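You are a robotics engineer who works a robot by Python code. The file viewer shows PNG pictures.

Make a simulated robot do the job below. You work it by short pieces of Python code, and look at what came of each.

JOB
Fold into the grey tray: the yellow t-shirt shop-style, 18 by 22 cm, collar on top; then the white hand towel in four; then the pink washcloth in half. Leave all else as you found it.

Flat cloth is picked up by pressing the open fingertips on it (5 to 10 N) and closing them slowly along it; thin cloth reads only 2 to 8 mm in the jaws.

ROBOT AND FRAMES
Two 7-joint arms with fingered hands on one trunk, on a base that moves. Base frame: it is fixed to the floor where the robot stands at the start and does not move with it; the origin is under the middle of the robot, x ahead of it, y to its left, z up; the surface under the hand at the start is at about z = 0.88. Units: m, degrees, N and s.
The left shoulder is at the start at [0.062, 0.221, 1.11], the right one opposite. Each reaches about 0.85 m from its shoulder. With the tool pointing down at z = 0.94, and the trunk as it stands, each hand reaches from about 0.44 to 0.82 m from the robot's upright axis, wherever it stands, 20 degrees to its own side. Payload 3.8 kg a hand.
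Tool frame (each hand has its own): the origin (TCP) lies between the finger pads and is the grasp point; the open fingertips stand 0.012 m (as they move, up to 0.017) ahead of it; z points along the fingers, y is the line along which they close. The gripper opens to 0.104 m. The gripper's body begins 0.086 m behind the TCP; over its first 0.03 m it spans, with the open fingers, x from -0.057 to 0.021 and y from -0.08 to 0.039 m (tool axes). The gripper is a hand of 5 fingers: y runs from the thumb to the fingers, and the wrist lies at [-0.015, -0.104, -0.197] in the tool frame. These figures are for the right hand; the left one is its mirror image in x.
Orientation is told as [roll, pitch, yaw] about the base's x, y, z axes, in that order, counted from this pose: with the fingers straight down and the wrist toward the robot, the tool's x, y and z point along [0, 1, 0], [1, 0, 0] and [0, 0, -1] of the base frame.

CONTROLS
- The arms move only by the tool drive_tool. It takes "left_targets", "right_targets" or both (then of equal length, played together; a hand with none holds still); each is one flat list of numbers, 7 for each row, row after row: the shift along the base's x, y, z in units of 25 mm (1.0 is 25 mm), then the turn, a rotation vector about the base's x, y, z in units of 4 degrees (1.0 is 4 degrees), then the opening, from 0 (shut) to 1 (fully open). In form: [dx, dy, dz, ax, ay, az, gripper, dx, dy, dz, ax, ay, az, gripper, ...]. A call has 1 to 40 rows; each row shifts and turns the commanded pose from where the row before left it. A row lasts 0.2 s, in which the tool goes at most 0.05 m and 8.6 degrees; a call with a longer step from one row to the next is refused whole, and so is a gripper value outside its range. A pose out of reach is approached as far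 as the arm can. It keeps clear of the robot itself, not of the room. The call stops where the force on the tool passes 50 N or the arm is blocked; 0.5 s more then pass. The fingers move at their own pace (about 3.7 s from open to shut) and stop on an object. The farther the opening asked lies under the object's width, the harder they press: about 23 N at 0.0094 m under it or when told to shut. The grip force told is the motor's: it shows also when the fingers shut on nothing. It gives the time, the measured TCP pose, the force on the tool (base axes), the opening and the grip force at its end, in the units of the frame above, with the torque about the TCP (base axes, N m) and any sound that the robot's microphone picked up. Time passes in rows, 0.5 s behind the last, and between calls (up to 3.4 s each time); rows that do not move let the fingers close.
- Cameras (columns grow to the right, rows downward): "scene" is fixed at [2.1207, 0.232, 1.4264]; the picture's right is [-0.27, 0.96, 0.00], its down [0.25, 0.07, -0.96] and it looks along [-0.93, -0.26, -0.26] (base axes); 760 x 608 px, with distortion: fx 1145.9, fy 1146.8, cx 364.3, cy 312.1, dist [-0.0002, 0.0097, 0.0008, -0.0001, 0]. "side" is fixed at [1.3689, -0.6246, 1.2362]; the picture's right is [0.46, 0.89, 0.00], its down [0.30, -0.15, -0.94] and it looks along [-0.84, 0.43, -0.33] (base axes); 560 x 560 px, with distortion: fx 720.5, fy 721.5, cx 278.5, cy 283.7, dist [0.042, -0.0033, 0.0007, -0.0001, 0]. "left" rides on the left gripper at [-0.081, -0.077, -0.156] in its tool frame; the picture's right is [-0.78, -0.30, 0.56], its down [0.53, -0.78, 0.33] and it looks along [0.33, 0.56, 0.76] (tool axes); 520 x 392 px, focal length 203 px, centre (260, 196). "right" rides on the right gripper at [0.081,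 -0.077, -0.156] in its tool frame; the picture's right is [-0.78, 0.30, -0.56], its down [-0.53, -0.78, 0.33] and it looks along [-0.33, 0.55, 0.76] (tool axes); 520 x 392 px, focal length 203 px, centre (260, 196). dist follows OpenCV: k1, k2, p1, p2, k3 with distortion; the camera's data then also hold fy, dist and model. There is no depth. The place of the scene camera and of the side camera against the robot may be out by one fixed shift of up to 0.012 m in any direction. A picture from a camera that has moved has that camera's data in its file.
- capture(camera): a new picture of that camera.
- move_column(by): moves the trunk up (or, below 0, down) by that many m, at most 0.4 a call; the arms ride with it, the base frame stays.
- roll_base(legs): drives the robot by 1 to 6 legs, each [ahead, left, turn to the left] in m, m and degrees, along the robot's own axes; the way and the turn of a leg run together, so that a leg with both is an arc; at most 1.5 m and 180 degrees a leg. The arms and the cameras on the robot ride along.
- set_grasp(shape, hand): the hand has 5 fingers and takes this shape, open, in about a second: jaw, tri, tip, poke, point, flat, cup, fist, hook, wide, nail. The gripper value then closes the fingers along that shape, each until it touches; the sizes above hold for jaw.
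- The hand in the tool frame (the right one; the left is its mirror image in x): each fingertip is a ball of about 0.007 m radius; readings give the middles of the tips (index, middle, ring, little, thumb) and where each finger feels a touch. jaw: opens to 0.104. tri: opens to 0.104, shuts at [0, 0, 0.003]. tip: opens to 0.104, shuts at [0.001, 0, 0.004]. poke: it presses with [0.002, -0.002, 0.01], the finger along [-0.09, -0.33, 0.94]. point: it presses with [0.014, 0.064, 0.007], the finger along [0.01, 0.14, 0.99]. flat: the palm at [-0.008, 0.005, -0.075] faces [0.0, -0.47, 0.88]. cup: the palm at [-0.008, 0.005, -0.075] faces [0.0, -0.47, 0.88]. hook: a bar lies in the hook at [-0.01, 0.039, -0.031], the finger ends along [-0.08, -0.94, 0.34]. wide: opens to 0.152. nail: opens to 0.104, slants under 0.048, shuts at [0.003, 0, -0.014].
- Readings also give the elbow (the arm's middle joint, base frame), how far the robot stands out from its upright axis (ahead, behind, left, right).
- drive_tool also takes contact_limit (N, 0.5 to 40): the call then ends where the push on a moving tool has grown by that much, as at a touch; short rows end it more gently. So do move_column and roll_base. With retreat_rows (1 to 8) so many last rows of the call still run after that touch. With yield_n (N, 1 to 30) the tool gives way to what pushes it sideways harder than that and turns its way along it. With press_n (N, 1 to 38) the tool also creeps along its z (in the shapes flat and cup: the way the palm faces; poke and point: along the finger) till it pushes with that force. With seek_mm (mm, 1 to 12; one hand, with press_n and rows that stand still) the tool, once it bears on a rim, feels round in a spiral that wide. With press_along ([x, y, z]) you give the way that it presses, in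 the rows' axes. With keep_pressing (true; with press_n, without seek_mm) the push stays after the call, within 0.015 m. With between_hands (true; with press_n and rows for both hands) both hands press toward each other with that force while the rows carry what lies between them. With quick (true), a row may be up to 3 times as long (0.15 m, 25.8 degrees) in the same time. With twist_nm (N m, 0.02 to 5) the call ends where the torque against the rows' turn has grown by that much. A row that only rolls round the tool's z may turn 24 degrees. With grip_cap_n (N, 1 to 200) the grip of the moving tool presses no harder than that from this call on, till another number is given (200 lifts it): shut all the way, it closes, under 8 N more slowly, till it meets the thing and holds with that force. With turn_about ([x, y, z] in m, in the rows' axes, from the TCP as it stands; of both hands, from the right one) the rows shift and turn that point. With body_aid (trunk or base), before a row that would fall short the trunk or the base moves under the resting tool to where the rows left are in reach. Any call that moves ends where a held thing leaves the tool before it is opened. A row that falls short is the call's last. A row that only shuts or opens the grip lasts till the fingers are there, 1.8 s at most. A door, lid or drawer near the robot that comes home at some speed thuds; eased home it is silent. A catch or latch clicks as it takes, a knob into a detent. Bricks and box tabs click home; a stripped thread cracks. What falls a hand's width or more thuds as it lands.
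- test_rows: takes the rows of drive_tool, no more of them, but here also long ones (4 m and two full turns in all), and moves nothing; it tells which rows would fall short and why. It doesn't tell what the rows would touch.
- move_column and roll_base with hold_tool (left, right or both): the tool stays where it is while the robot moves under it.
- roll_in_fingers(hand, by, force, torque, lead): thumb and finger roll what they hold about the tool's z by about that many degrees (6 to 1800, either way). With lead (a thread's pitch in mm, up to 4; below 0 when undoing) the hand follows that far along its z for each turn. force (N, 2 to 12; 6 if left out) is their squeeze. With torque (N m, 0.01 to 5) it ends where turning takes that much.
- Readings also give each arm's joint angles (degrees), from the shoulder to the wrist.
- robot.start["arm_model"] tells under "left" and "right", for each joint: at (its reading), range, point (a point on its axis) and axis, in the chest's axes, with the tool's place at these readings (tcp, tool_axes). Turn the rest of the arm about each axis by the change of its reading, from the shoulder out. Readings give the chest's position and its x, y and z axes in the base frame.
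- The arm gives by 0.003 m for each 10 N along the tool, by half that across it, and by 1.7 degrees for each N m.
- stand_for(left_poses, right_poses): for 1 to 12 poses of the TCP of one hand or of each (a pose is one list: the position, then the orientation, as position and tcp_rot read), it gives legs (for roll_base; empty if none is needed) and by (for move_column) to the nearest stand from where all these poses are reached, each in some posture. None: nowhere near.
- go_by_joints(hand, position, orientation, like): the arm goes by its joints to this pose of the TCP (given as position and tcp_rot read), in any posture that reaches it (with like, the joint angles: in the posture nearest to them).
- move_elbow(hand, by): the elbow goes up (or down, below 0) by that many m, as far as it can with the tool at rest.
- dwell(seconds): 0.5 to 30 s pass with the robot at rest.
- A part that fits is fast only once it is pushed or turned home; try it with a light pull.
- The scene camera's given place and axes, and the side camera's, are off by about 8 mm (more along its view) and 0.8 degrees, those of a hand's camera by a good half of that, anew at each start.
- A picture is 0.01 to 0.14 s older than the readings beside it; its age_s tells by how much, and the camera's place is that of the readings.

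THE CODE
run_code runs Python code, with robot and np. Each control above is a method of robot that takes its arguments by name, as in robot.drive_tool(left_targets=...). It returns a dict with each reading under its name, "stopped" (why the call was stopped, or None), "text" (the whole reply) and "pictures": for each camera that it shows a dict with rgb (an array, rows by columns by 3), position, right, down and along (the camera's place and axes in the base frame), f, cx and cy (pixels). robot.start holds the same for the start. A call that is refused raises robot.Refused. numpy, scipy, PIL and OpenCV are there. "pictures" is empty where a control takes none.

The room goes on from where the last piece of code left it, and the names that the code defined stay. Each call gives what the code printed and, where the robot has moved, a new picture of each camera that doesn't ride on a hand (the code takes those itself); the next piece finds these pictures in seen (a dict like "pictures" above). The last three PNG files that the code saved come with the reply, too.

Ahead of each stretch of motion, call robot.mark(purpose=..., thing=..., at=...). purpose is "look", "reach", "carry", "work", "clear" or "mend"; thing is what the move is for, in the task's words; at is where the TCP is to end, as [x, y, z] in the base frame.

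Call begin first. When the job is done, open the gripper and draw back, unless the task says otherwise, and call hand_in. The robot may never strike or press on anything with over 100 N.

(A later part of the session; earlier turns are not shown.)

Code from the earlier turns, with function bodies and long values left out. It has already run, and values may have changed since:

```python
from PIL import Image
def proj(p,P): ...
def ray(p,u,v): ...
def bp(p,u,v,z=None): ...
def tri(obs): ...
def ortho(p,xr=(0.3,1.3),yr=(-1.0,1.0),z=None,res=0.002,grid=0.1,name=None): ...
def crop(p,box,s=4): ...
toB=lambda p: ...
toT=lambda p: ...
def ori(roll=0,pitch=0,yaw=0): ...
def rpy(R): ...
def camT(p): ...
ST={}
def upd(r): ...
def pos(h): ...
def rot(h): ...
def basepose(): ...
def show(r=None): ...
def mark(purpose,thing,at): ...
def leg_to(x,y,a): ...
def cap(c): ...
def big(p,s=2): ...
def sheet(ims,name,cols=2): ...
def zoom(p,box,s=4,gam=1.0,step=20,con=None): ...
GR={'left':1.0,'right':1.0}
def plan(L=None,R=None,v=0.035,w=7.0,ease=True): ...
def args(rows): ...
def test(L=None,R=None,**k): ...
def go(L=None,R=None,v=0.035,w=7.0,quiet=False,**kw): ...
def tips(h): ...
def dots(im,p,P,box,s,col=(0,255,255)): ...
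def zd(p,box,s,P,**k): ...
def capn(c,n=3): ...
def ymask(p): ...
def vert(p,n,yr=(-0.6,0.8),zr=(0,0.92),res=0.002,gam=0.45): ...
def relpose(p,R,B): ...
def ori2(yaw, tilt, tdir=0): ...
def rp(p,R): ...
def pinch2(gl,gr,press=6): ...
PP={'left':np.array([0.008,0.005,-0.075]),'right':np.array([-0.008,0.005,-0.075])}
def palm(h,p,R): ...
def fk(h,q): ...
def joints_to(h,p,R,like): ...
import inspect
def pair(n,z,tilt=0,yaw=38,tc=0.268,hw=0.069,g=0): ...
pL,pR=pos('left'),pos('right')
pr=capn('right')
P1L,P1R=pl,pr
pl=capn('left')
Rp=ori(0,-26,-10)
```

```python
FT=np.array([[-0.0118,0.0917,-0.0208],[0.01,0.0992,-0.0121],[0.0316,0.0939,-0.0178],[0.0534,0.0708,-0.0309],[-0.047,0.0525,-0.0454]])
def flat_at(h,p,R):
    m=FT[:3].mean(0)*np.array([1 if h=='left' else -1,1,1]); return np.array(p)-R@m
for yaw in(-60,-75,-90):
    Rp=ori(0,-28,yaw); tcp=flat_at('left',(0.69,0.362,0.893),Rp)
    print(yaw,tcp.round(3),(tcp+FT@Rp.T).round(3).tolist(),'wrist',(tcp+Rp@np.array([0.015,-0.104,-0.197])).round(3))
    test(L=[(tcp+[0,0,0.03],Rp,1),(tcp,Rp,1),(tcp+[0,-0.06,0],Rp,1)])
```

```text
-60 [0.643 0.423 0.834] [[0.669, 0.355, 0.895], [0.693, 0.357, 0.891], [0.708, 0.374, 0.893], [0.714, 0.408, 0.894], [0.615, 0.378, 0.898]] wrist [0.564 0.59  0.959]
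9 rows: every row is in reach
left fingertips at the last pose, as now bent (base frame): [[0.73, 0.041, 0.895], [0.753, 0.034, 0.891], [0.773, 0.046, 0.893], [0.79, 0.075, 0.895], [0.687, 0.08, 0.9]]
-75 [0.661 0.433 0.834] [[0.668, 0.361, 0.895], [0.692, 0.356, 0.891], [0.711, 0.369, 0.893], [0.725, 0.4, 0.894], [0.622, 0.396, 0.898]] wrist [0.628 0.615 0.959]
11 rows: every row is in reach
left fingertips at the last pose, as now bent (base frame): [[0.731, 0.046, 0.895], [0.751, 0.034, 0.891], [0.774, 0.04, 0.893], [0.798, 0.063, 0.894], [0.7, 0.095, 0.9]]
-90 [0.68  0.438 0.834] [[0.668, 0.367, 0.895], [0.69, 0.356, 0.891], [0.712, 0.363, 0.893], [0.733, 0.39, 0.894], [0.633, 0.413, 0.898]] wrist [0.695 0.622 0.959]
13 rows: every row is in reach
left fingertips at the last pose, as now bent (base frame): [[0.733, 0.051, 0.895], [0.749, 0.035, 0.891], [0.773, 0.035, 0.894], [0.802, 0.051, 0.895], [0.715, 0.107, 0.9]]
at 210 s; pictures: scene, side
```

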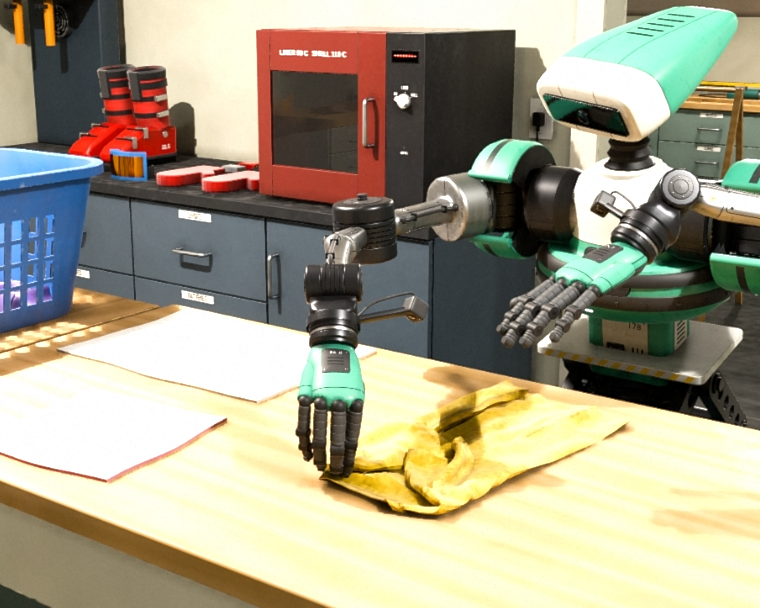

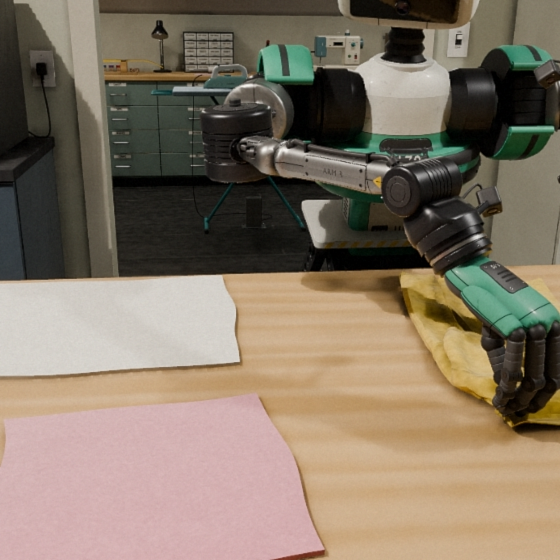

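```python
Rp=ori(0,-29,-80); tcp=flat_at('left',(0.69,0.360,0.899),Rp)
mark('mend','yellow t-shirt',tcp+[0,-0.03,-0.006])
go(L=[(tcp+[0,0,0.035],Rp,1),(tcp,Rp,1)],v=0.035,quiet=True)
print(tips('left').round(3), toT(ST['left_contact_force']).round(1))
A0=capn('left'); S0=capn('scene')
r=go(L=[(tcp+[0,0,-0.012],Rp,1)],v=0.002,contact_limit=1.5)
print(tips('left').round(3))
A1=capn('left')
sheet([Image.fromarray(A0['rgb']).resize((780,588),Image.LANCZOS),Image.fromarray(A1['rgb']).resize((780,588),Image.LANCZOS)],'c.png')
```

```text
["left joints allow a turn about the tool's z of: [130.0, -40.0]", 'stops so far: 1']
[[0.668 0.359 0.907]
 [0.693 0.352 0.907]
 [0.711 0.366 0.907]
 [0.729 0.396 0.903]
 [0.632 0.398 0.907]] [-0.4 -1.7  0.6]
t 215.0 stopped stopped in row 7 (left hand): the force on the tool changed by as much as was asked; the commanded pose now lies on the row's line, as far along as the tool got base [0.181 0.26  0.2  ] chest [0.204 0.261 1.119]
left [0.6681 0.4327 0.8271] [  0.4 -29.1 -80.3] F [-0.6 -2.1  1.8] w 0.0 g 0.1 q [72.4, 68.5, -82.3, 95.9, 150.8, -48.4, -92.6] elb [0.36 0.74 1.05]
right [0.9    0.2013 0.9023] [-1.2 -4.  38.5] F [-0.   0.1  0.4] w 0.0018 g 23.1 q [96.1, 21.3, -85.2, 55.2, 87.7, -49.4, -6.2] elb [ 0.53 -0.04  1.09]
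["left joints allow a turn about the tool's z of: [120.0, -40.0]", 'stops so far: 1', "stopped in row 7 (left hand): the force on the tool changed by as much as was asked; the commanded pose now lies on the row's line, as far along as the tool got"]
[[0.668 0.359 0.894]
 [0.692 0.352 0.896]
 [0.712 0.366 0.895]
 [0.729 0.396 0.892]
 [0.633 0.399 0.895]]
at 215 s; pictures: scene, side, c.png
```

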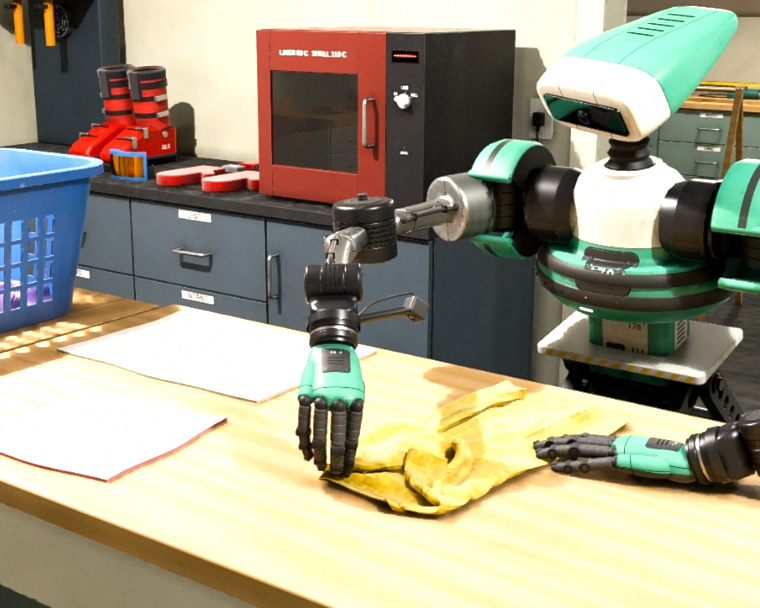

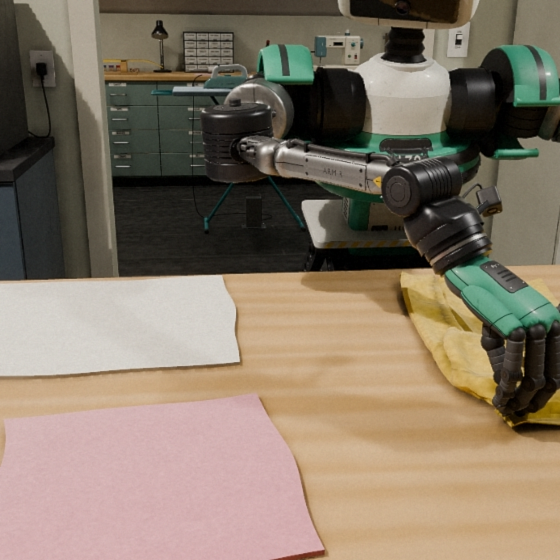

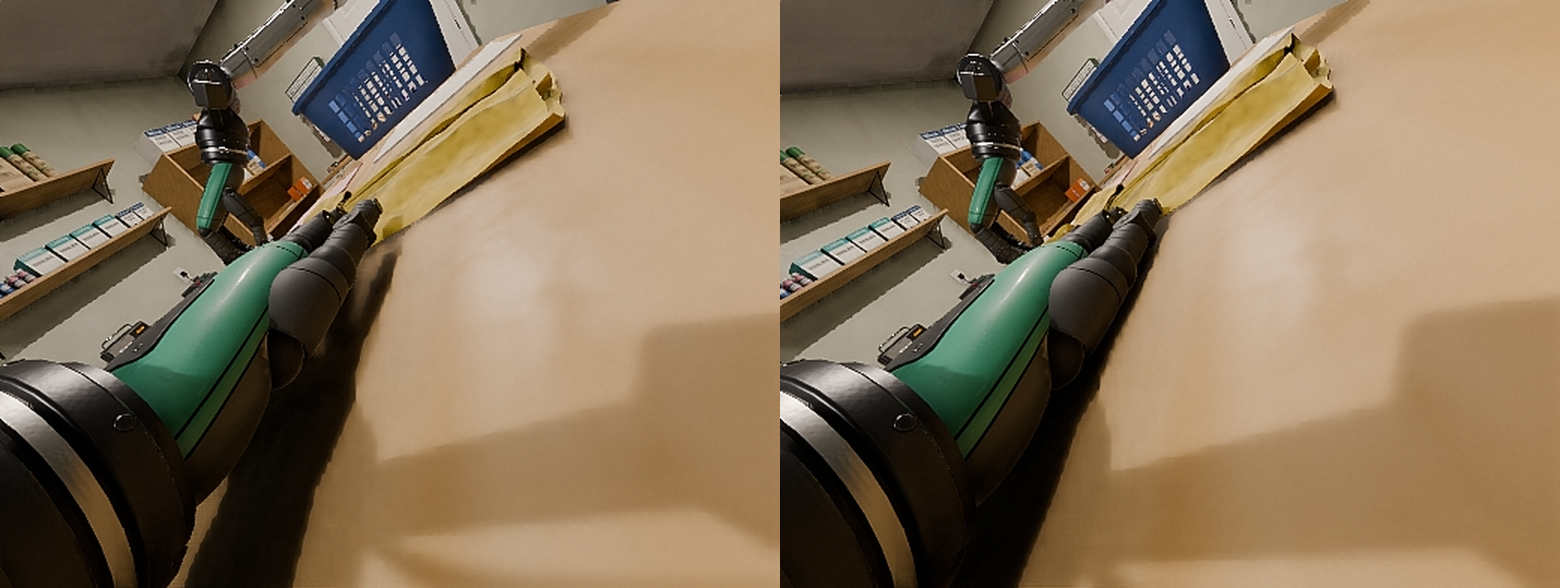

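```python
print([l for l in r['text'].split('\n') if 'left' in l and ('touch' in l or 'fingertips' in l)])
S1=capn('scene'); D1=capn('side'); R1=capn('right')
p=pos('left')
r=go(L=[(p+[0,-0.03,0],None,1)],v=0.006)
A2=capn('left'); S2=capn('scene'); D2=capn('side'); R2=capn('right')
sheet([zoom(S1,(380,370,680,530),3,gam=2),zoom(S2,(380,370,680,530),3,gam=2),zoom(A1,(200,0,420,180),4),zoom(A2,(200,0,420,180),4),Image.fromarray(R1['rgb']),Image.fromarray(R2['rgb'])],'c.png')
```

```text
['left_fingertips: [[-0.0122, 0.0958, -0.0235], [0.0102, 0.1066, -0.0196], [0.0319, 0.0969, -0.0239], [0.054, 0.0726, -0.0336], [-0.0402, 0.057, -0.0463]]']
t 216.4 stopped None base [0.181 0.26  0.2  ] chest [0.203 0.261 1.119]
left [0.6676 0.4029 0.8281] [  0.3 -29.5 -80.1] F [ 0.2 -1.9  1.3] w 0.0959 g 0.1 q [72.2, 66.2, -82.2, 98.2, 148.6, -44.3, -89.6] elb [0.37 0.74 1.05]
right [0.9    0.2014 0.9023] [-1.2 -4.  38.5] F [0.2 0.1 0.5] w 0.0018 g 23.5 q [96.1, 21.3, -85.2, 55.1, 87.7, -49.4, -6.2] elb [ 0.53 -0.04  1.09]
["left joints allow a turn about the tool's z of: [130.0, -40.0]", 'stops so far: 1']
at 217 s; pictures: scene, side, c.png
```

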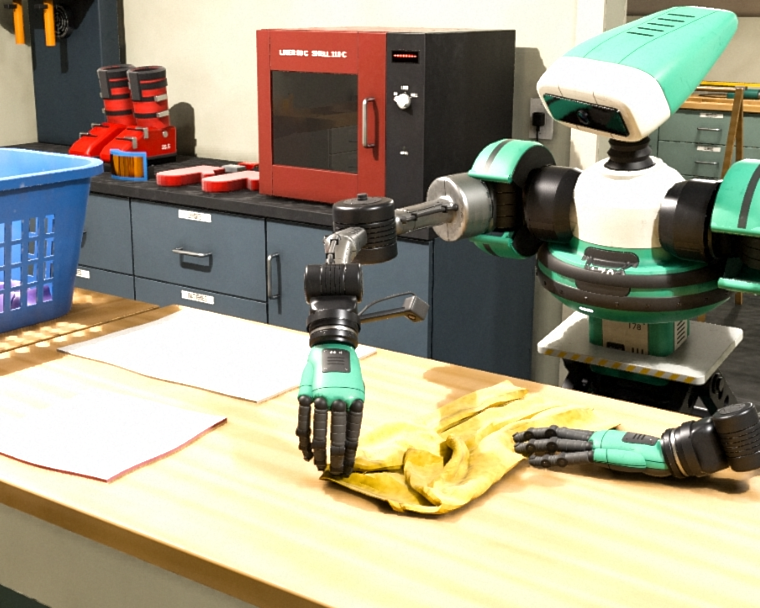

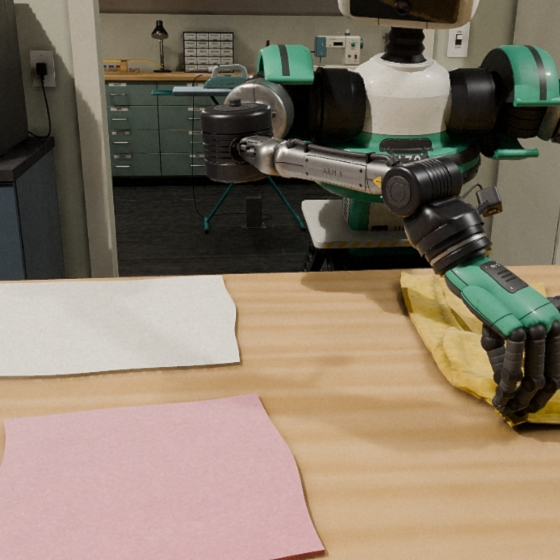

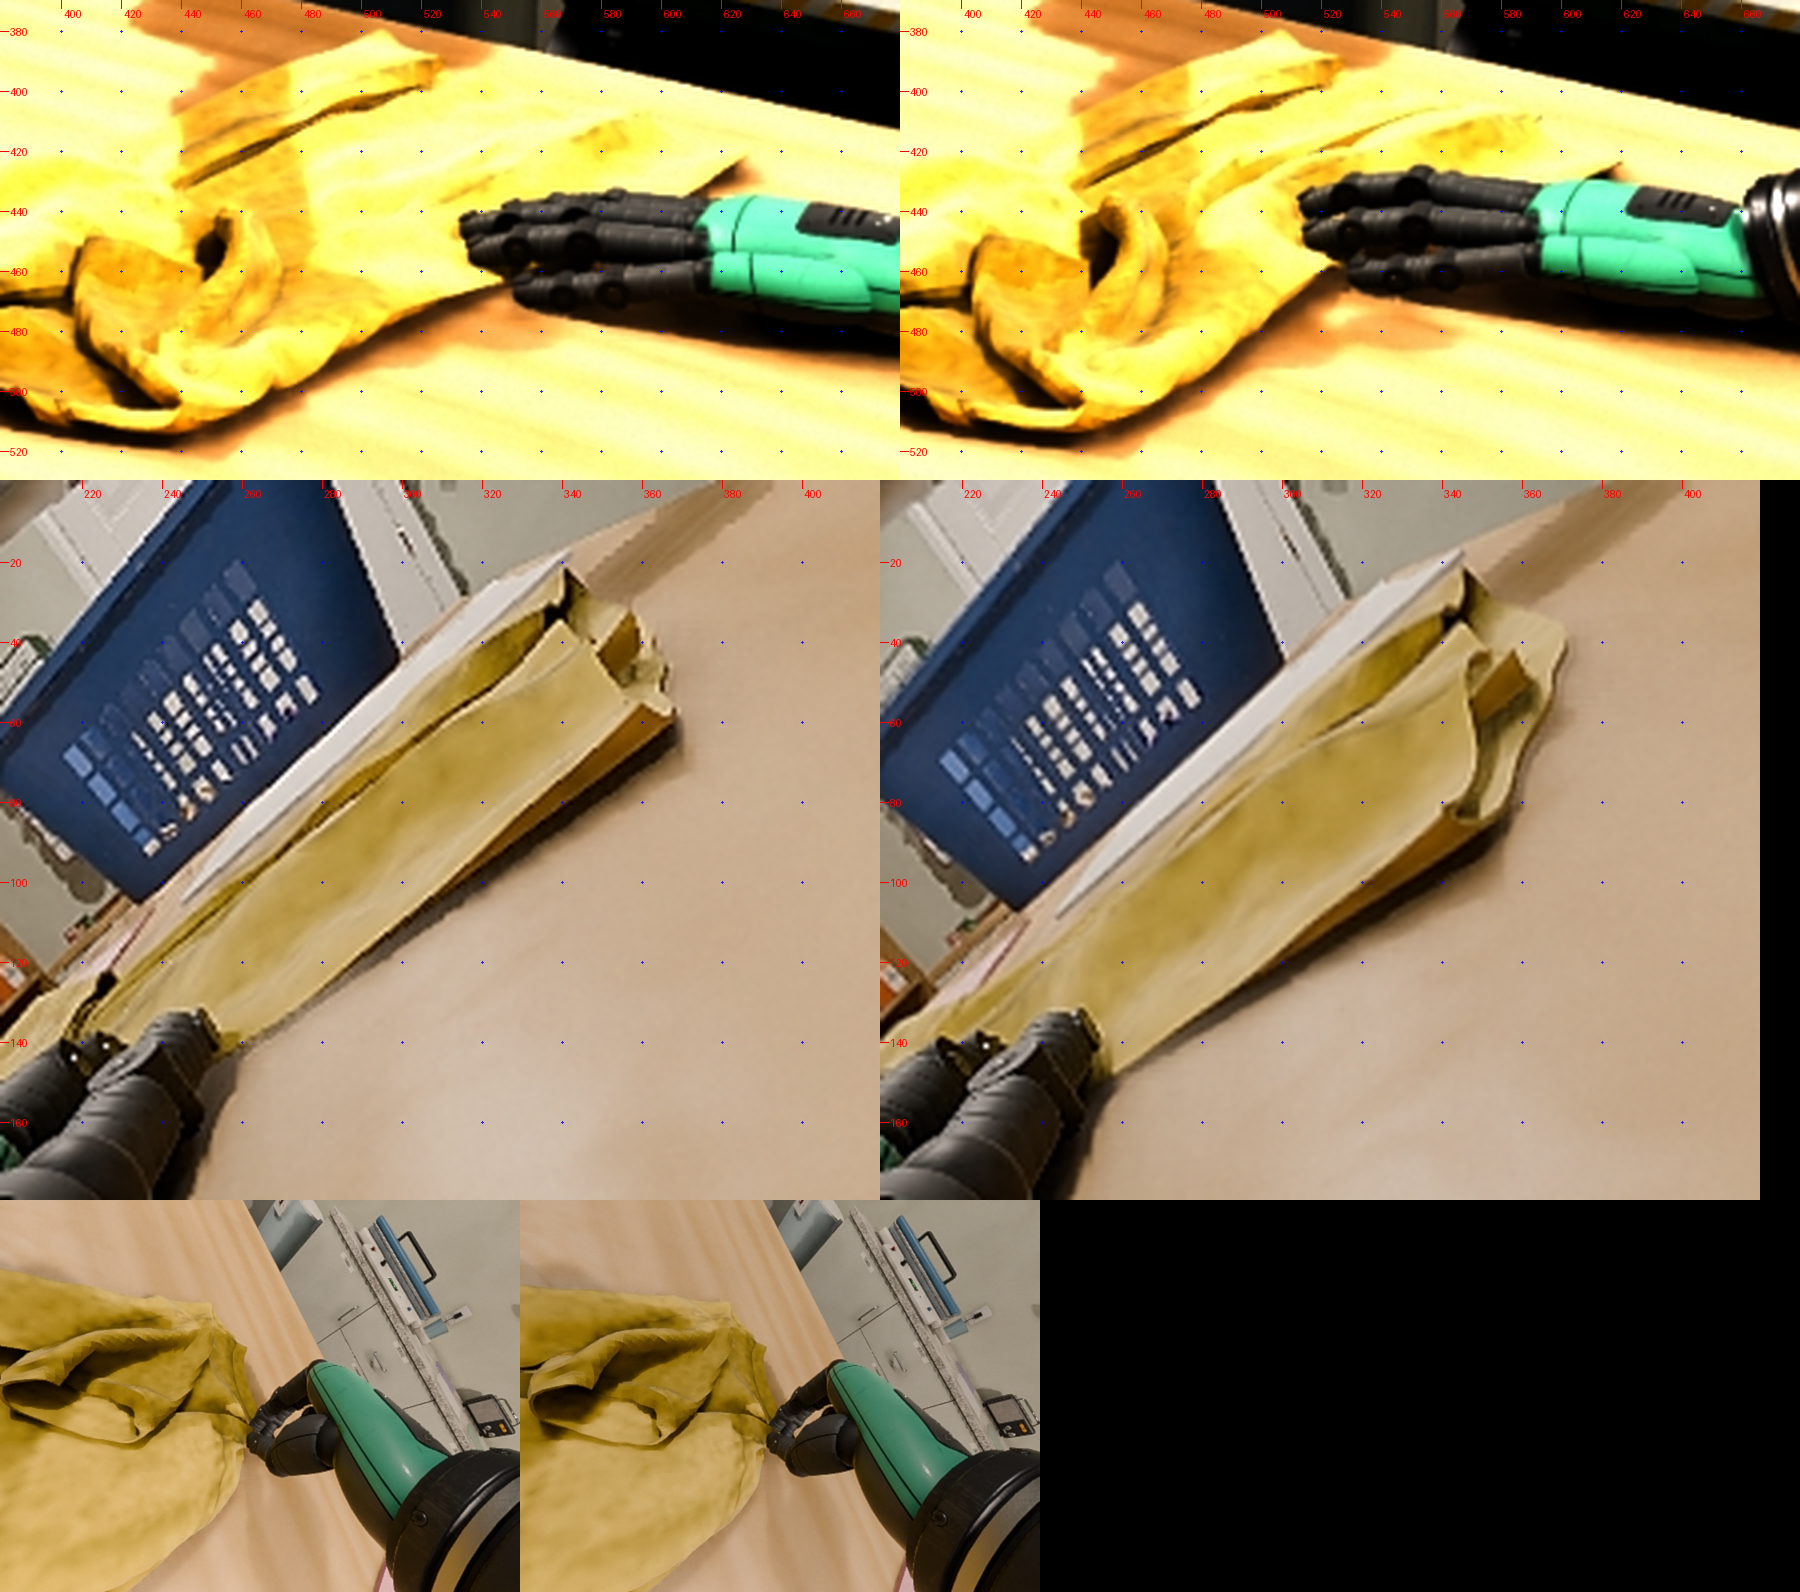

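```python
p=pos('left')
mark('mend','yellow t-shirt',(0.66,0.40,0.97))
r=go(L=[(p+[0,0,0.03],None,1),((0.66,0.40,0.97),ori(0,-12,-65),1)],v=0.03)
A3=capn('left'); S3=capn('scene'); D3=capn('side')
sheet([ortho(A3,(0.42,1.0),(0.08,0.5),z=0.888,res=0.0007,grid=0.05),ortho(S3,(0.42,1.0),(0.08,0.5),z=0.885,res=0.0007,grid=0.05),Image.fromarray(A3['rgb']).resize((780,588),Image.LANCZOS),zoom(S3,(380,370,680,530),3,gam=2)],'c.png',cols=3)
```

```text
t 218.9 stopped None base [0.181 0.26  0.2  ] chest [0.204 0.261 1.118]
left [0.6595 0.3995 0.9687] [ -0.3 -11.4 -65.1] F [ 0.2 -0.7  0.3] w 0.0959 g 0.0 q [102.7, 70.9, -87.3, 116.8, 112.2, -48.9, -26.0] elb [0.36 0.75 1.12]
right [0.9002 0.2014 0.9023] [-1.2 -4.  38.5] F [-0.1 -0.   0.5] w 0.0018 g 23.0 q [96.2, 21.3, -85.2, 55.2, 87.7, -49.4, -6.1] elb [ 0.53 -0.04  1.09]
["left joints allow a turn about the tool's z of: [160.0, -170.0]", 'stops so far: 1']
at 219 s; pictures: scene, side, c.png
```

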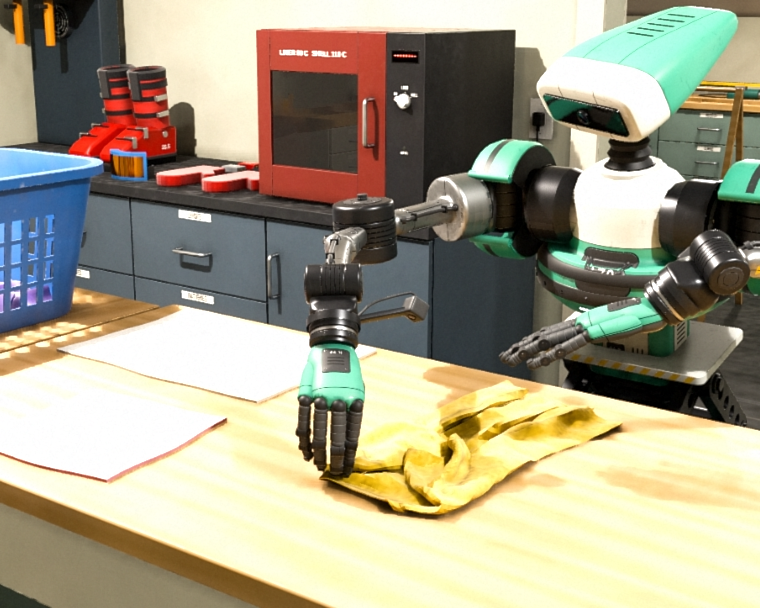

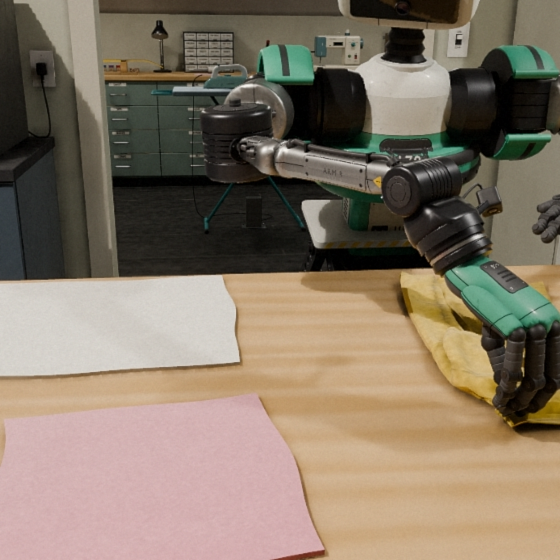

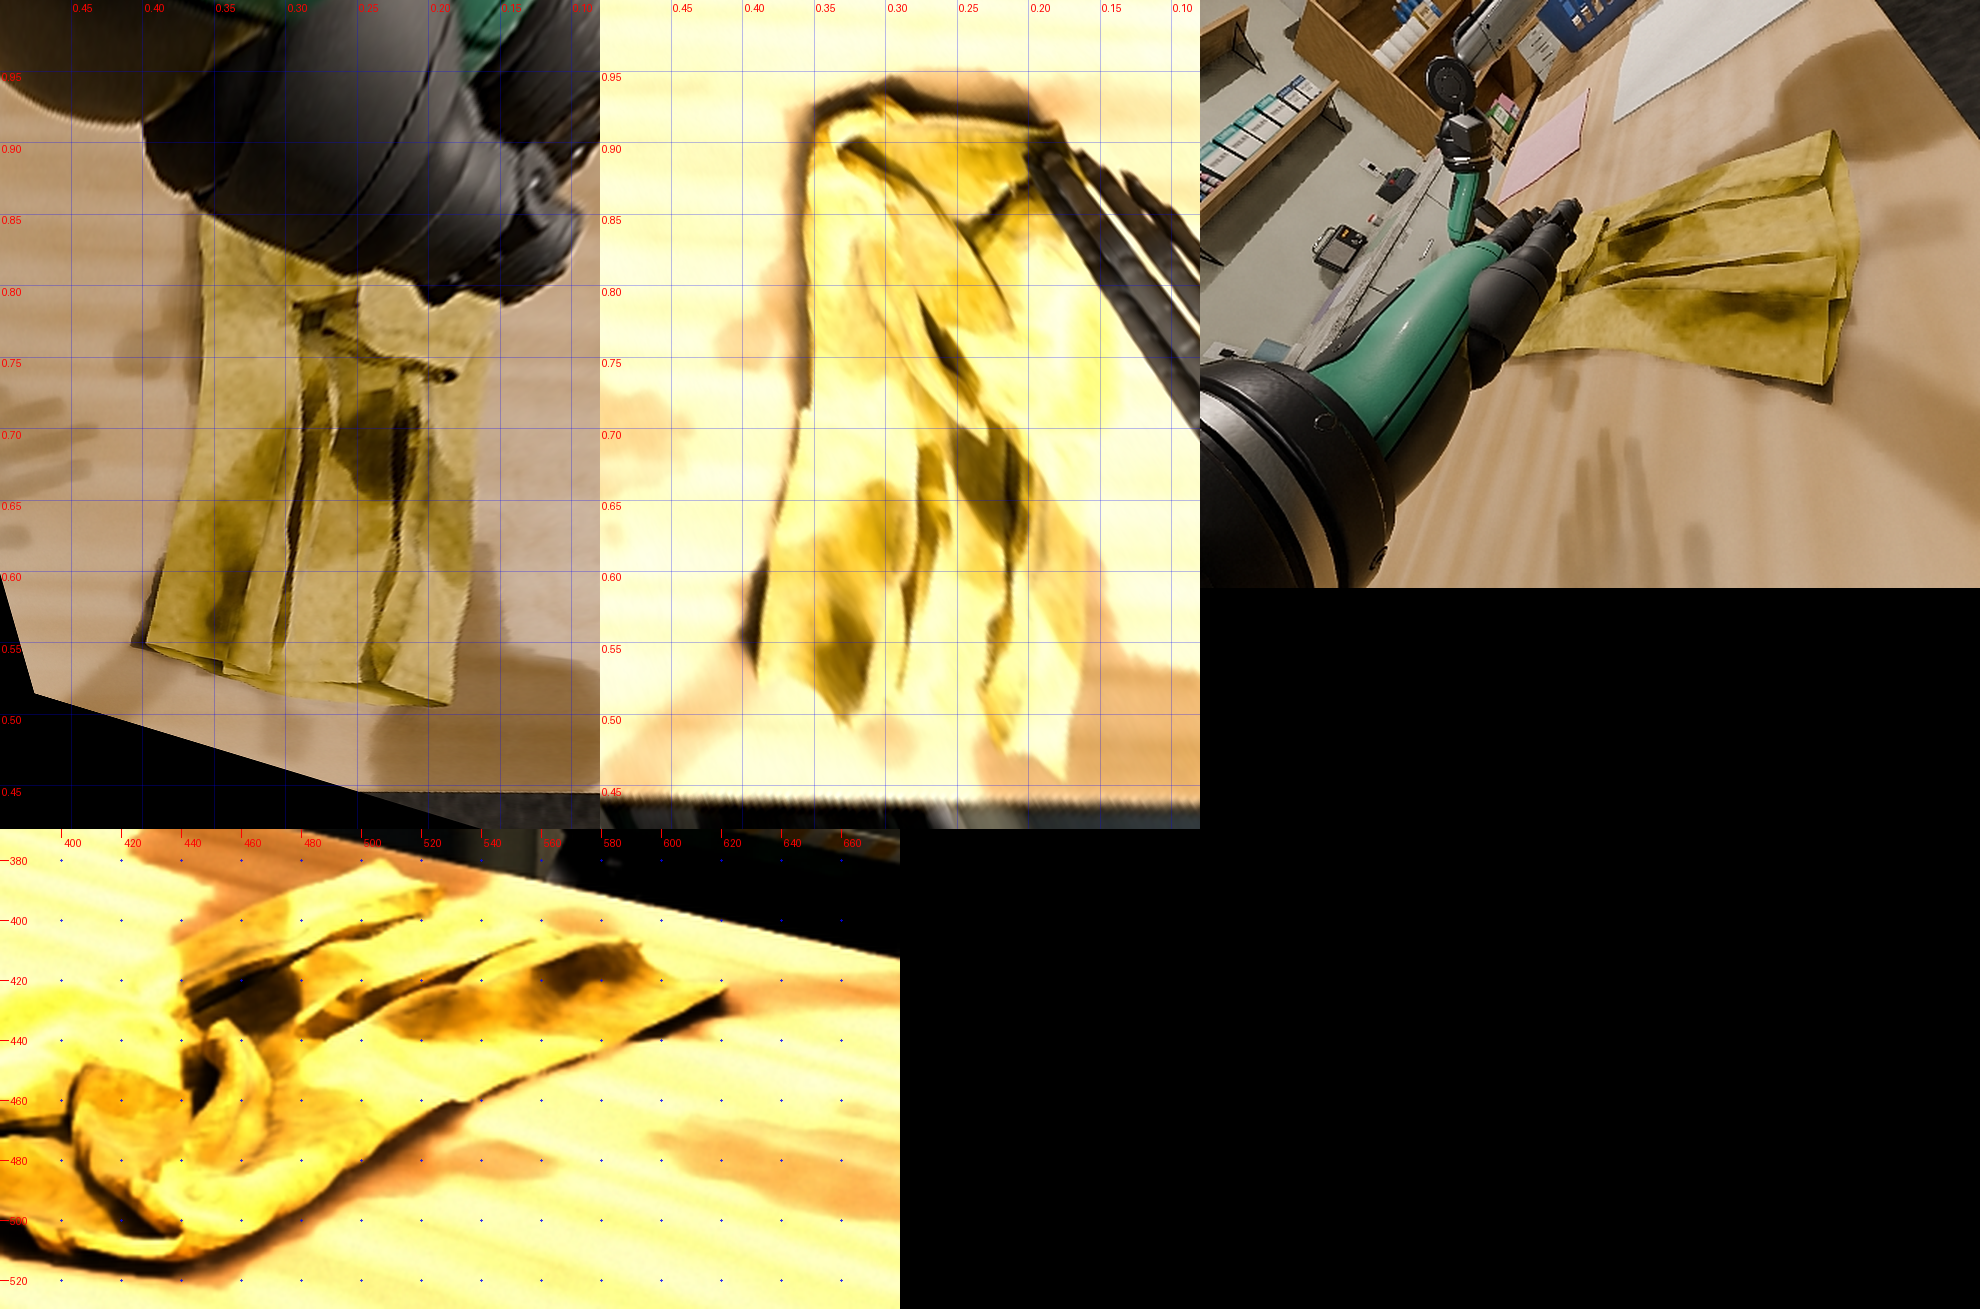

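```python
Rp=ori(0,-29,-80)
a=np.array([0.556,0.447,0.8275]); b=np.array([0.795,0.412,0.8295])
test(L=[(a+[0,0,0.03],Rp,1),(a,Rp,1),(a+[0,-0.037,0],Rp,1),(a+[0,-0.037,0.04],Rp,1),(b+[0,0,0.045],Rp,1),(b,Rp,1),(b+[0,-0.02,0],Rp,1)])
mark('mend','yellow t-shirt',a+[0,-0.037,0])
r=go(L=[(a+[0,0,0.03],Rp,1),(a+[0,0,0.006],Rp,1,2),(a,Rp,1,2),(a+[0,-0.037,0],Rp,1,6),(a+[0,-0.037,0],Rp,1,1)],v=0.035)
S4=capn('scene'); A4=capn('left')
sheet([zoom(S4,(380,370,680,530),3,gam=2),Image.fromarray(A4['rgb'])],'c.png')
```

```text
20 rows: every row is in reach
left fingertips at the last pose, as now bent (base frame): [[0.857, 0.019, 0.898], [0.877, 0.004, 0.898], [0.9, 0.01, 0.898], [0.928, 0.031, 0.894], [0.838, 0.069, 0.899]]
t 222.3 stopped None base [0.181 0.26  0.2  ] chest [0.204 0.261 1.118]
left [0.5555 0.4103 0.8275] [  0.2 -29.  -79.9] F [-0.4 -1.7  0.3] w 0.0959 g 0.0 q [75.3, 84.8, -93.8, 121.8, 152.2, -35.8, -96.6] elb [0.29 0.77 1.09]
right [0.9001 0.2014 0.9023] [-1.2 -4.  38.5] F [ 0.  -0.1  0.6] w 0.0018 g 23.3 q [96.2, 21.3, -85.2, 55.2, 87.7, -49.4, -6.1] elb [ 0.53 -0.04  1.09]
["left joints allow a turn about the tool's z of: [150.0, -30.0]", 'stops so far: 1']
at 223 s; pictures: scene, side, c.png
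```

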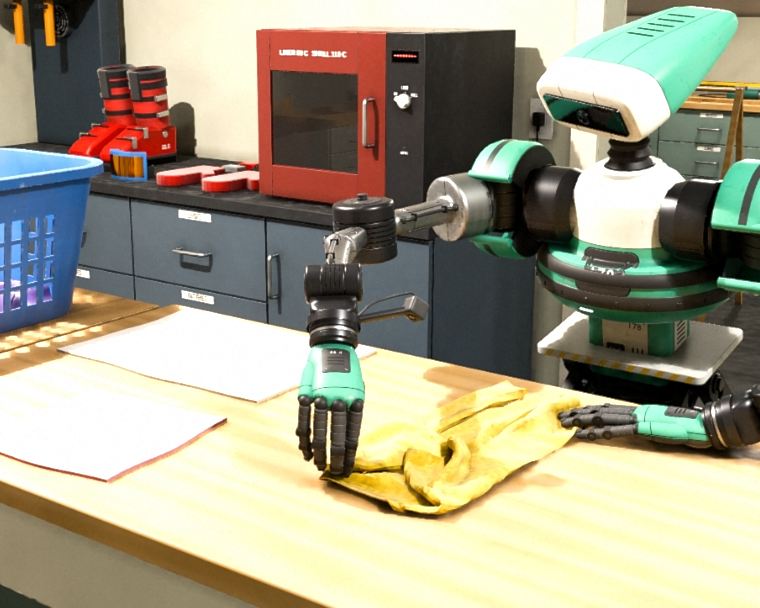

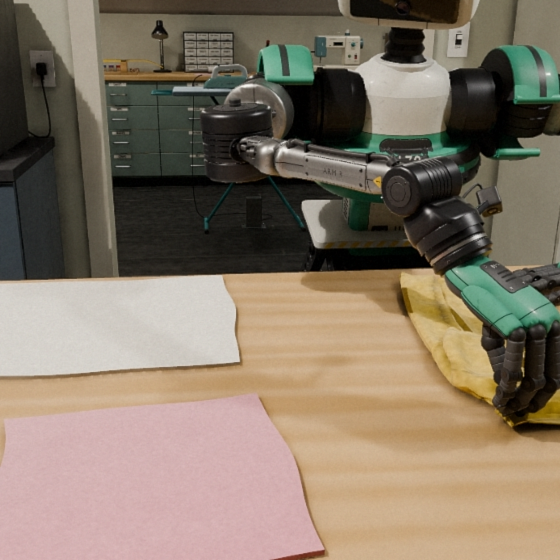

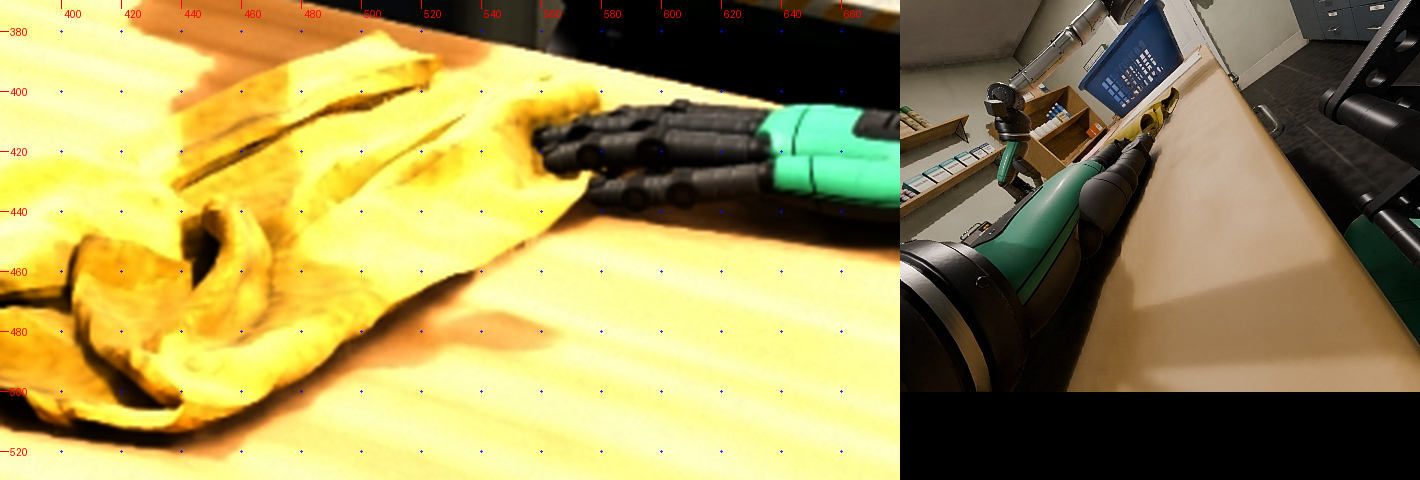

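```python
mark('mend','yellow t-shirt',b+[0,-0.02,0])
r=go(L=[(a+[0,-0.037,0.04],Rp,1),(b+[0,0,0.045],Rp,1),(b+[0,0,0.008],Rp,1,2),(b,Rp,1,2),(b+[0,-0.021,0],Rp,1,4),(b+[0,-0.021,0],Rp,1,1)],v=0.04)
r=go(L=[(b+[0,-0.021,0.04],Rp,1),((0.76,0.36,0.96),ori(0,-16,-60),1)],v=0.035,quiet=True)
A3=capn('left'); S3=capn('scene'); R3=capn('right')
sheet([ortho(A3,(0.42,1.0),(0.08,0.5),z=0.888,res=0.0007,grid=0.05),ortho(S3,(0.42,1.0),(0.08,0.5),z=0.885,res=0.0007,grid=0.05),ortho(R3,(0.42,1.0),(0.08,0.5),z=0.888,res=0.0007,grid=0.05),Image.fromarray(A3['rgb']).resize((780,588),Image.LANCZOS),zoom(S3,(320,370,680,530),3,gam=2)],'c.png',cols=3)
```

```text
t 226.8 stopped None base [0.181 0.26  0.2  ] chest [0.204 0.261 1.118]
left [0.7955 0.3907 0.8299] [ -0.4 -29.  -80.1] F [-0.7 -1.5  0.9] w 0.0 g 0.1 q [74.2, 39.9, -71.4, 59.4, 139.9, -61.6, -87.2] elb [0.46 0.65 1.01]
right [0.9002 0.2015 0.9023] [-1.2 -4.  38.5] F [-0.  -0.2  0.5] w 0.0018 g 22.9 q [96.2, 21.3, -85.2, 55.2, 87.7, -49.4, -6.1] elb [ 0.53 -0.04  1.09]
["left joints allow a turn about the tool's z of: [30.0, -50.0]", 'stops so far: 1']
["left joints allow a turn about the tool's z of: [140.0, -190.0]", 'stops so far: 1']
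at 229 s; pictures: scene, side, c.png
```

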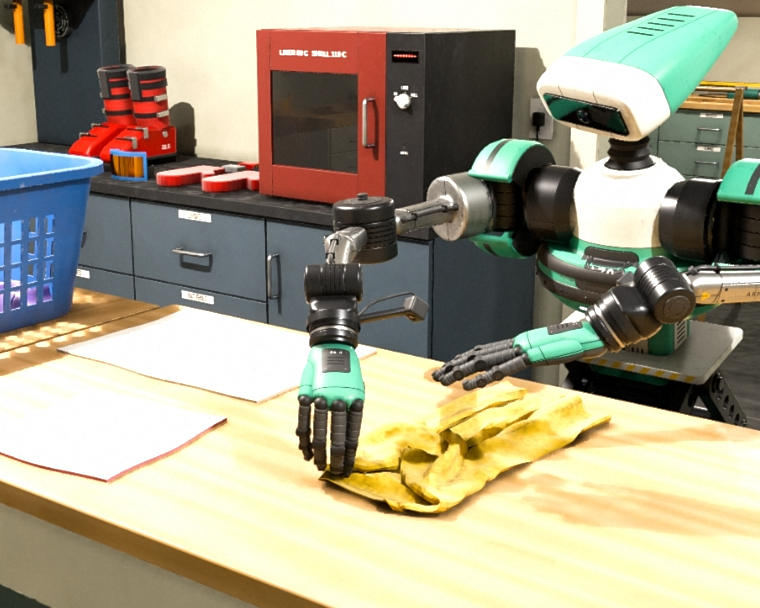

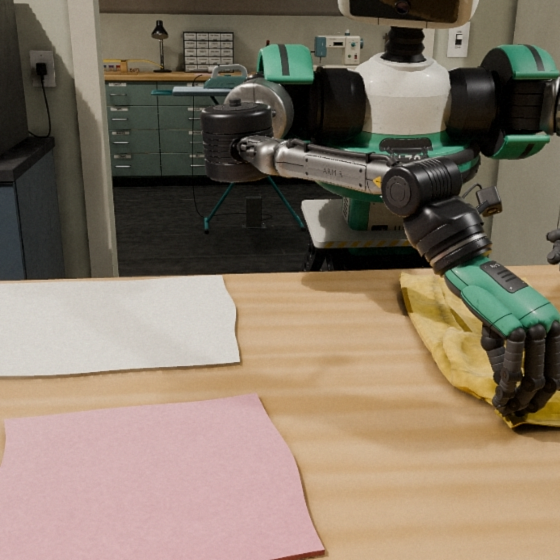

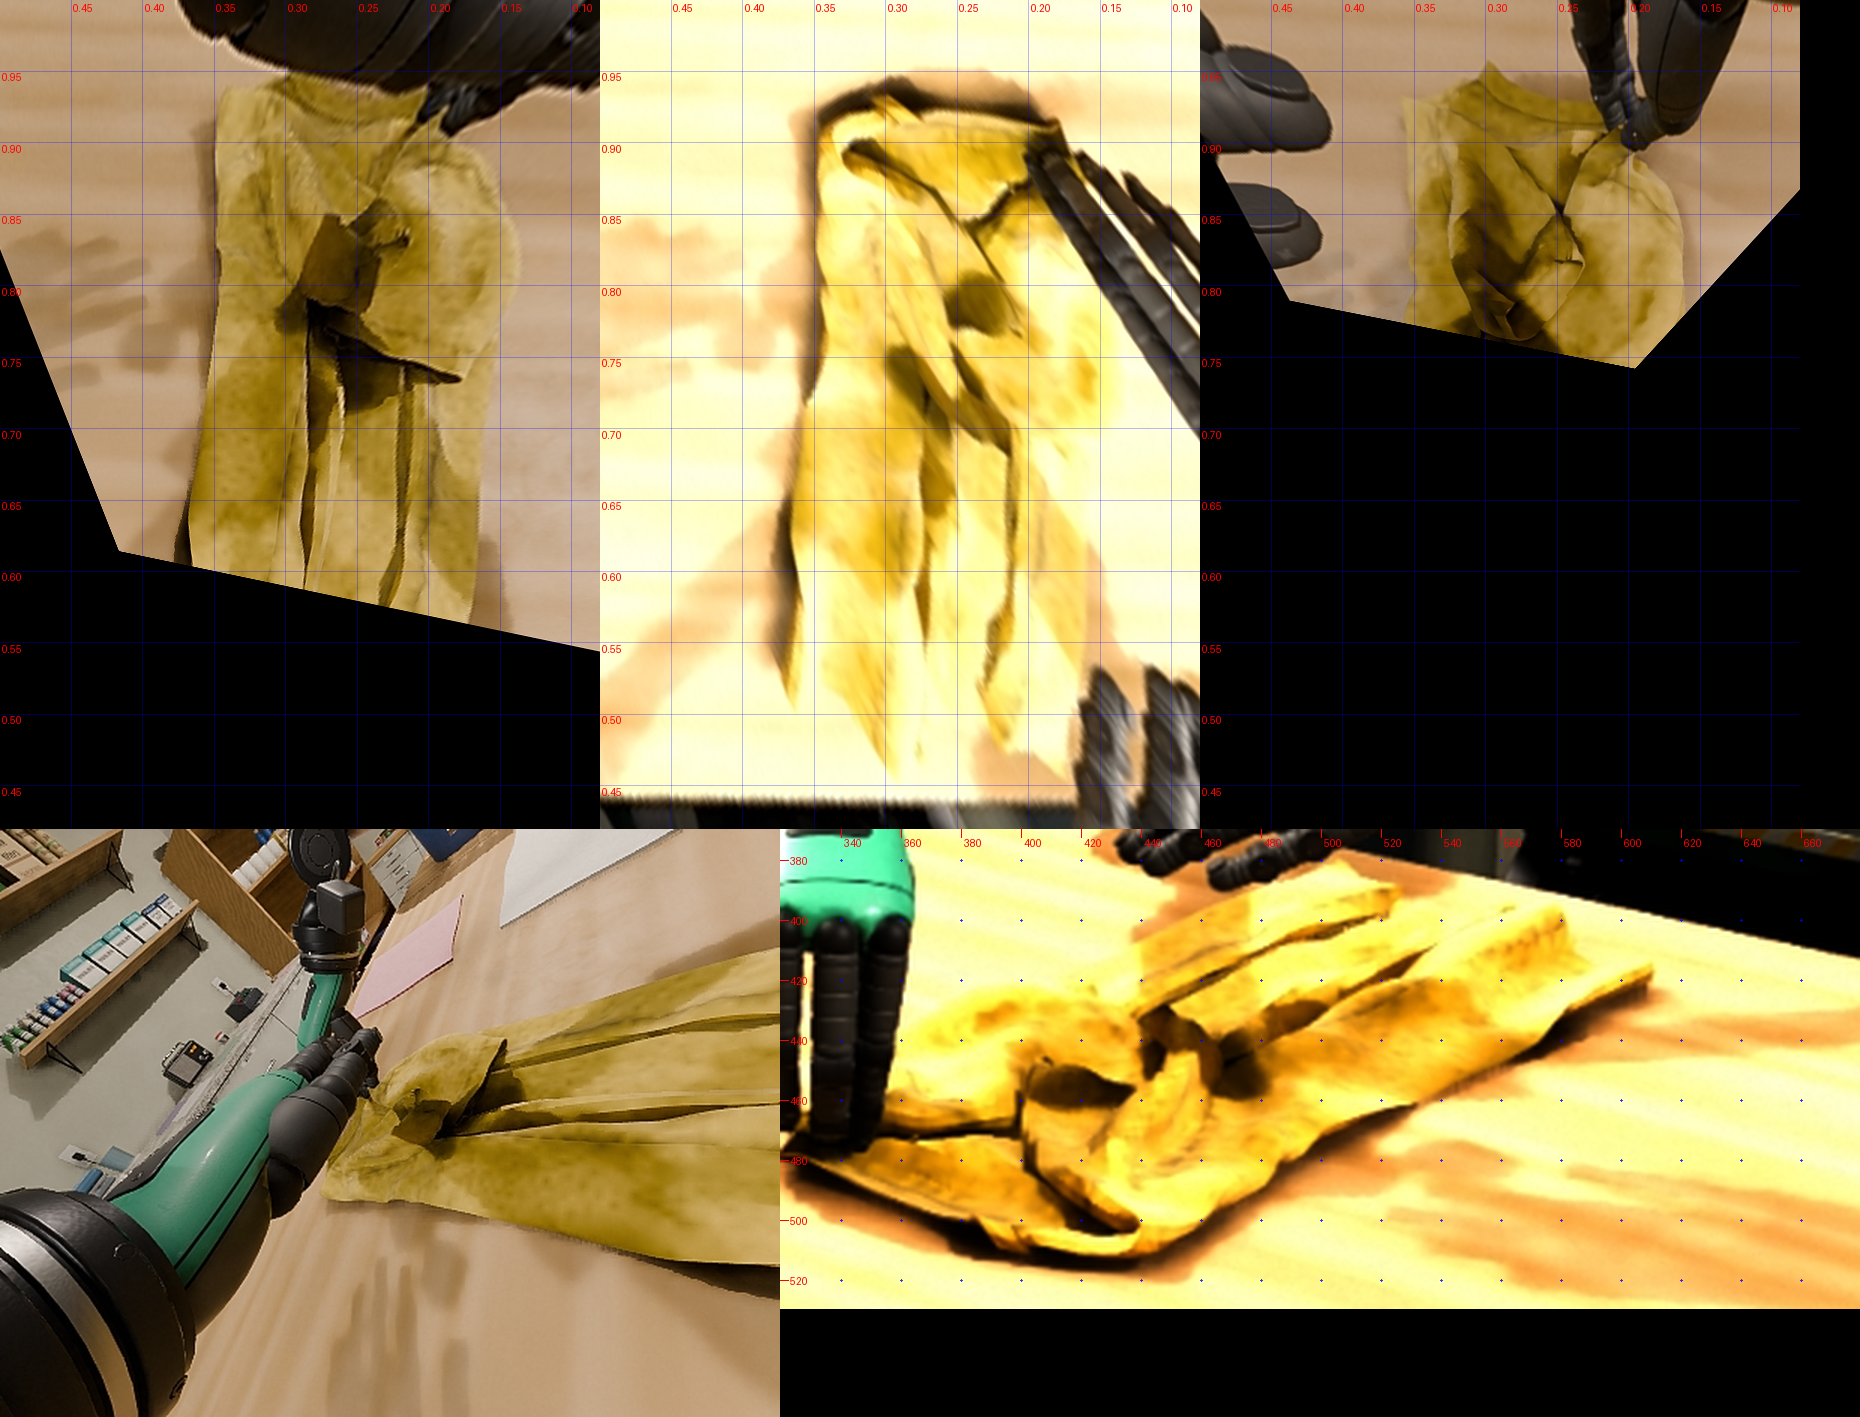

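```python
Rp=ori(0,-29,-88); c=palm('left',(0.815,0.30,0.93),Rp)
test(L=[(c+[0,0,0.02],Rp,1),(c-[0,0,0.035],Rp,1)])
print((c+np.array(ST['left_fingertips'])@Rp.T).round(3), tips('right').round(3))
```

```text
7 rows: every row is in reach
left fingertips at the last pose, as now bent (base frame): [[0.816, -0.097, 0.896], [0.833, -0.115, 0.896], [0.857, -0.113, 0.896], [0.887, -0.096, 0.892], [0.804, -0.046, 0.896]]
[[0.798 0.195 0.93 ]
 [0.821 0.184 0.93 ]
 [0.843 0.196 0.93 ]
 [0.864 0.223 0.926]
 [0.769 0.239 0.93 ]] [[0.907 0.21  0.899]
 [0.914 0.199 0.898]
 [0.92  0.182 0.904]
 [0.93  0.17  0.914]
 [0.897 0.199 0.9  ]]
at 229 s; pictures: scene, side
```

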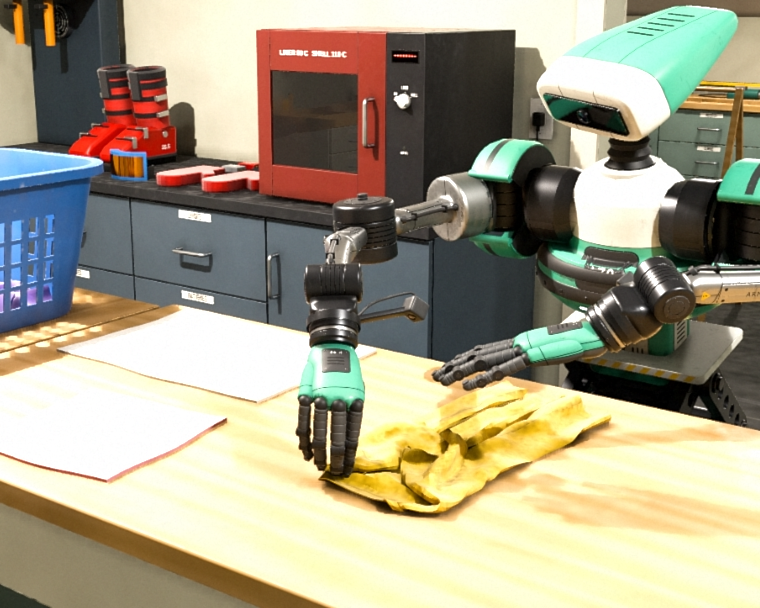

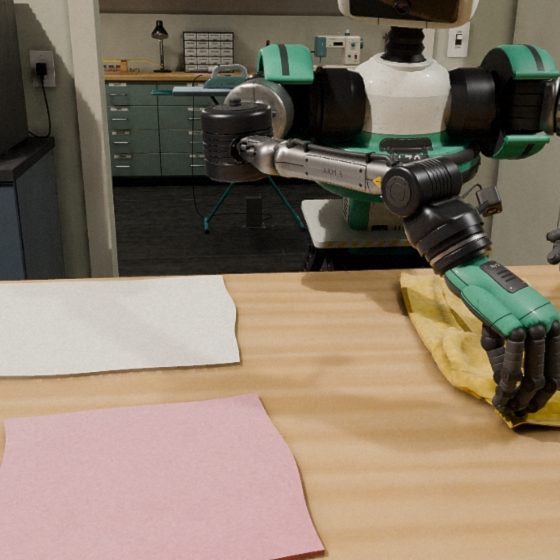

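```python
c=palm('left',(0.81,0.303,0.93),Rp)
mark('mend','yellow t-shirt',c-[0,0,0.03])
go(L=[(c+[0,0.01,0.025],Rp,1),(c,Rp,1,2)],v=0.035,quiet=True)
r=go(L=[(c-[0,0,0.036],Rp,1)],v=0.005,contact_limit=8)
print('palm z',(pos('left')+rot('left')@PP['left']).round(3))
mark('reach','yellow t-shirt',(0.905,0.333,0.902))
r=go(L=[(c+[0,0.02,0.03],Rp,1),((0.86,0.37,0.96),ori(0,-10,-55),1)],v=0.04,quiet=True)
upd(robot.set_grasp(shape='jaw',hand='left')); GR['left']=1.0
RL=ori2(-40,3,-20)
r=go(L=[((0.895,0.338,0.955),RL,0.25,4)],v=0.03)
pl=capn('left'); pr=capn('right'); psc=capn('scene')
sheet([ortho(pl,(0.7,1.0),(0.1,0.42),z=0.888,res=0.0005,grid=0.05),ortho(pr,(0.7,1.0),(0.1,0.42),z=0.888,res=0.0005,grid=0.05),zoom(psc,(320,370,680,530),3,gam=2)],'c.png',cols=2)
```

```text
["left joints allow a turn about the tool's z of: [20.0, -50.0]", 'stops so far: 1']
t 233.6 stopped stopped in row 8 (left hand): the force on the tool changed by as much as was asked; the commanded pose now lies on the row's line, as far along as the tool got base [0.181 0.26  0.2  ] chest [0.203 0.261 1.119]
left [0.804  0.27   0.8318] [ -0.1 -29.1 -88.1] F [ 0.3 -1.9  3.9] w 0.0959 g 0.1 q [77.7, 21.4, -72.7, 46.8, 136.2, -63.4, -87.2] elb [0.51 0.56 1.01]
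right [0.8998 0.2015 0.9024] [-1.2 -4.  38.5] F [-0.1 -0.1  0.5] w 0.0018 g 23.3 q [96.1, 21.3, -85.2, 55.1, 87.8, -49.4, -6.2] elb [ 0.53 -0.04  1.09]
["left joints allow a turn about the tool's z of: [10.0, -50.0]", 'stops so far: 1', "stopped in row 8 (left hand): the force on the tool changed by as much as was asked; the commanded pose now lies on the row's line, as far along as the tool got"]
palm z [0.811 0.302 0.9  ]
["left joints allow a turn about the tool's z of: [40.0, -150.0]", 'stops so far: 1']
t 238.9 stopped None base [0.181 0.26  0.2  ] chest [0.204 0.261 1.119]
left [0.8942 0.3381 0.9552] [  0.8  -2.6 -40.3] F [ 0.1 -0.6  0.6] w 0.0273 g 0.1 q [107.5, 22.7, -97.2, 55.0, 104.1, -51.0, -10.9] elb [0.52 0.57 1.14]
right [0.9001 0.2016 0.9024] [-1.2 -4.  38.5] F [ 0.1 -0.2  0.5] w 0.0018 g 22.7 q [96.1, 21.3, -85.2, 55.1, 87.8, -49.4, -6.2] elb [ 0.53 -0.04  1.09]
["left joints allow a turn about the tool's z of: [20.0, -100.0]", 'stops so far: 1']
at 239 s; pictures: scene, side, c.png
```

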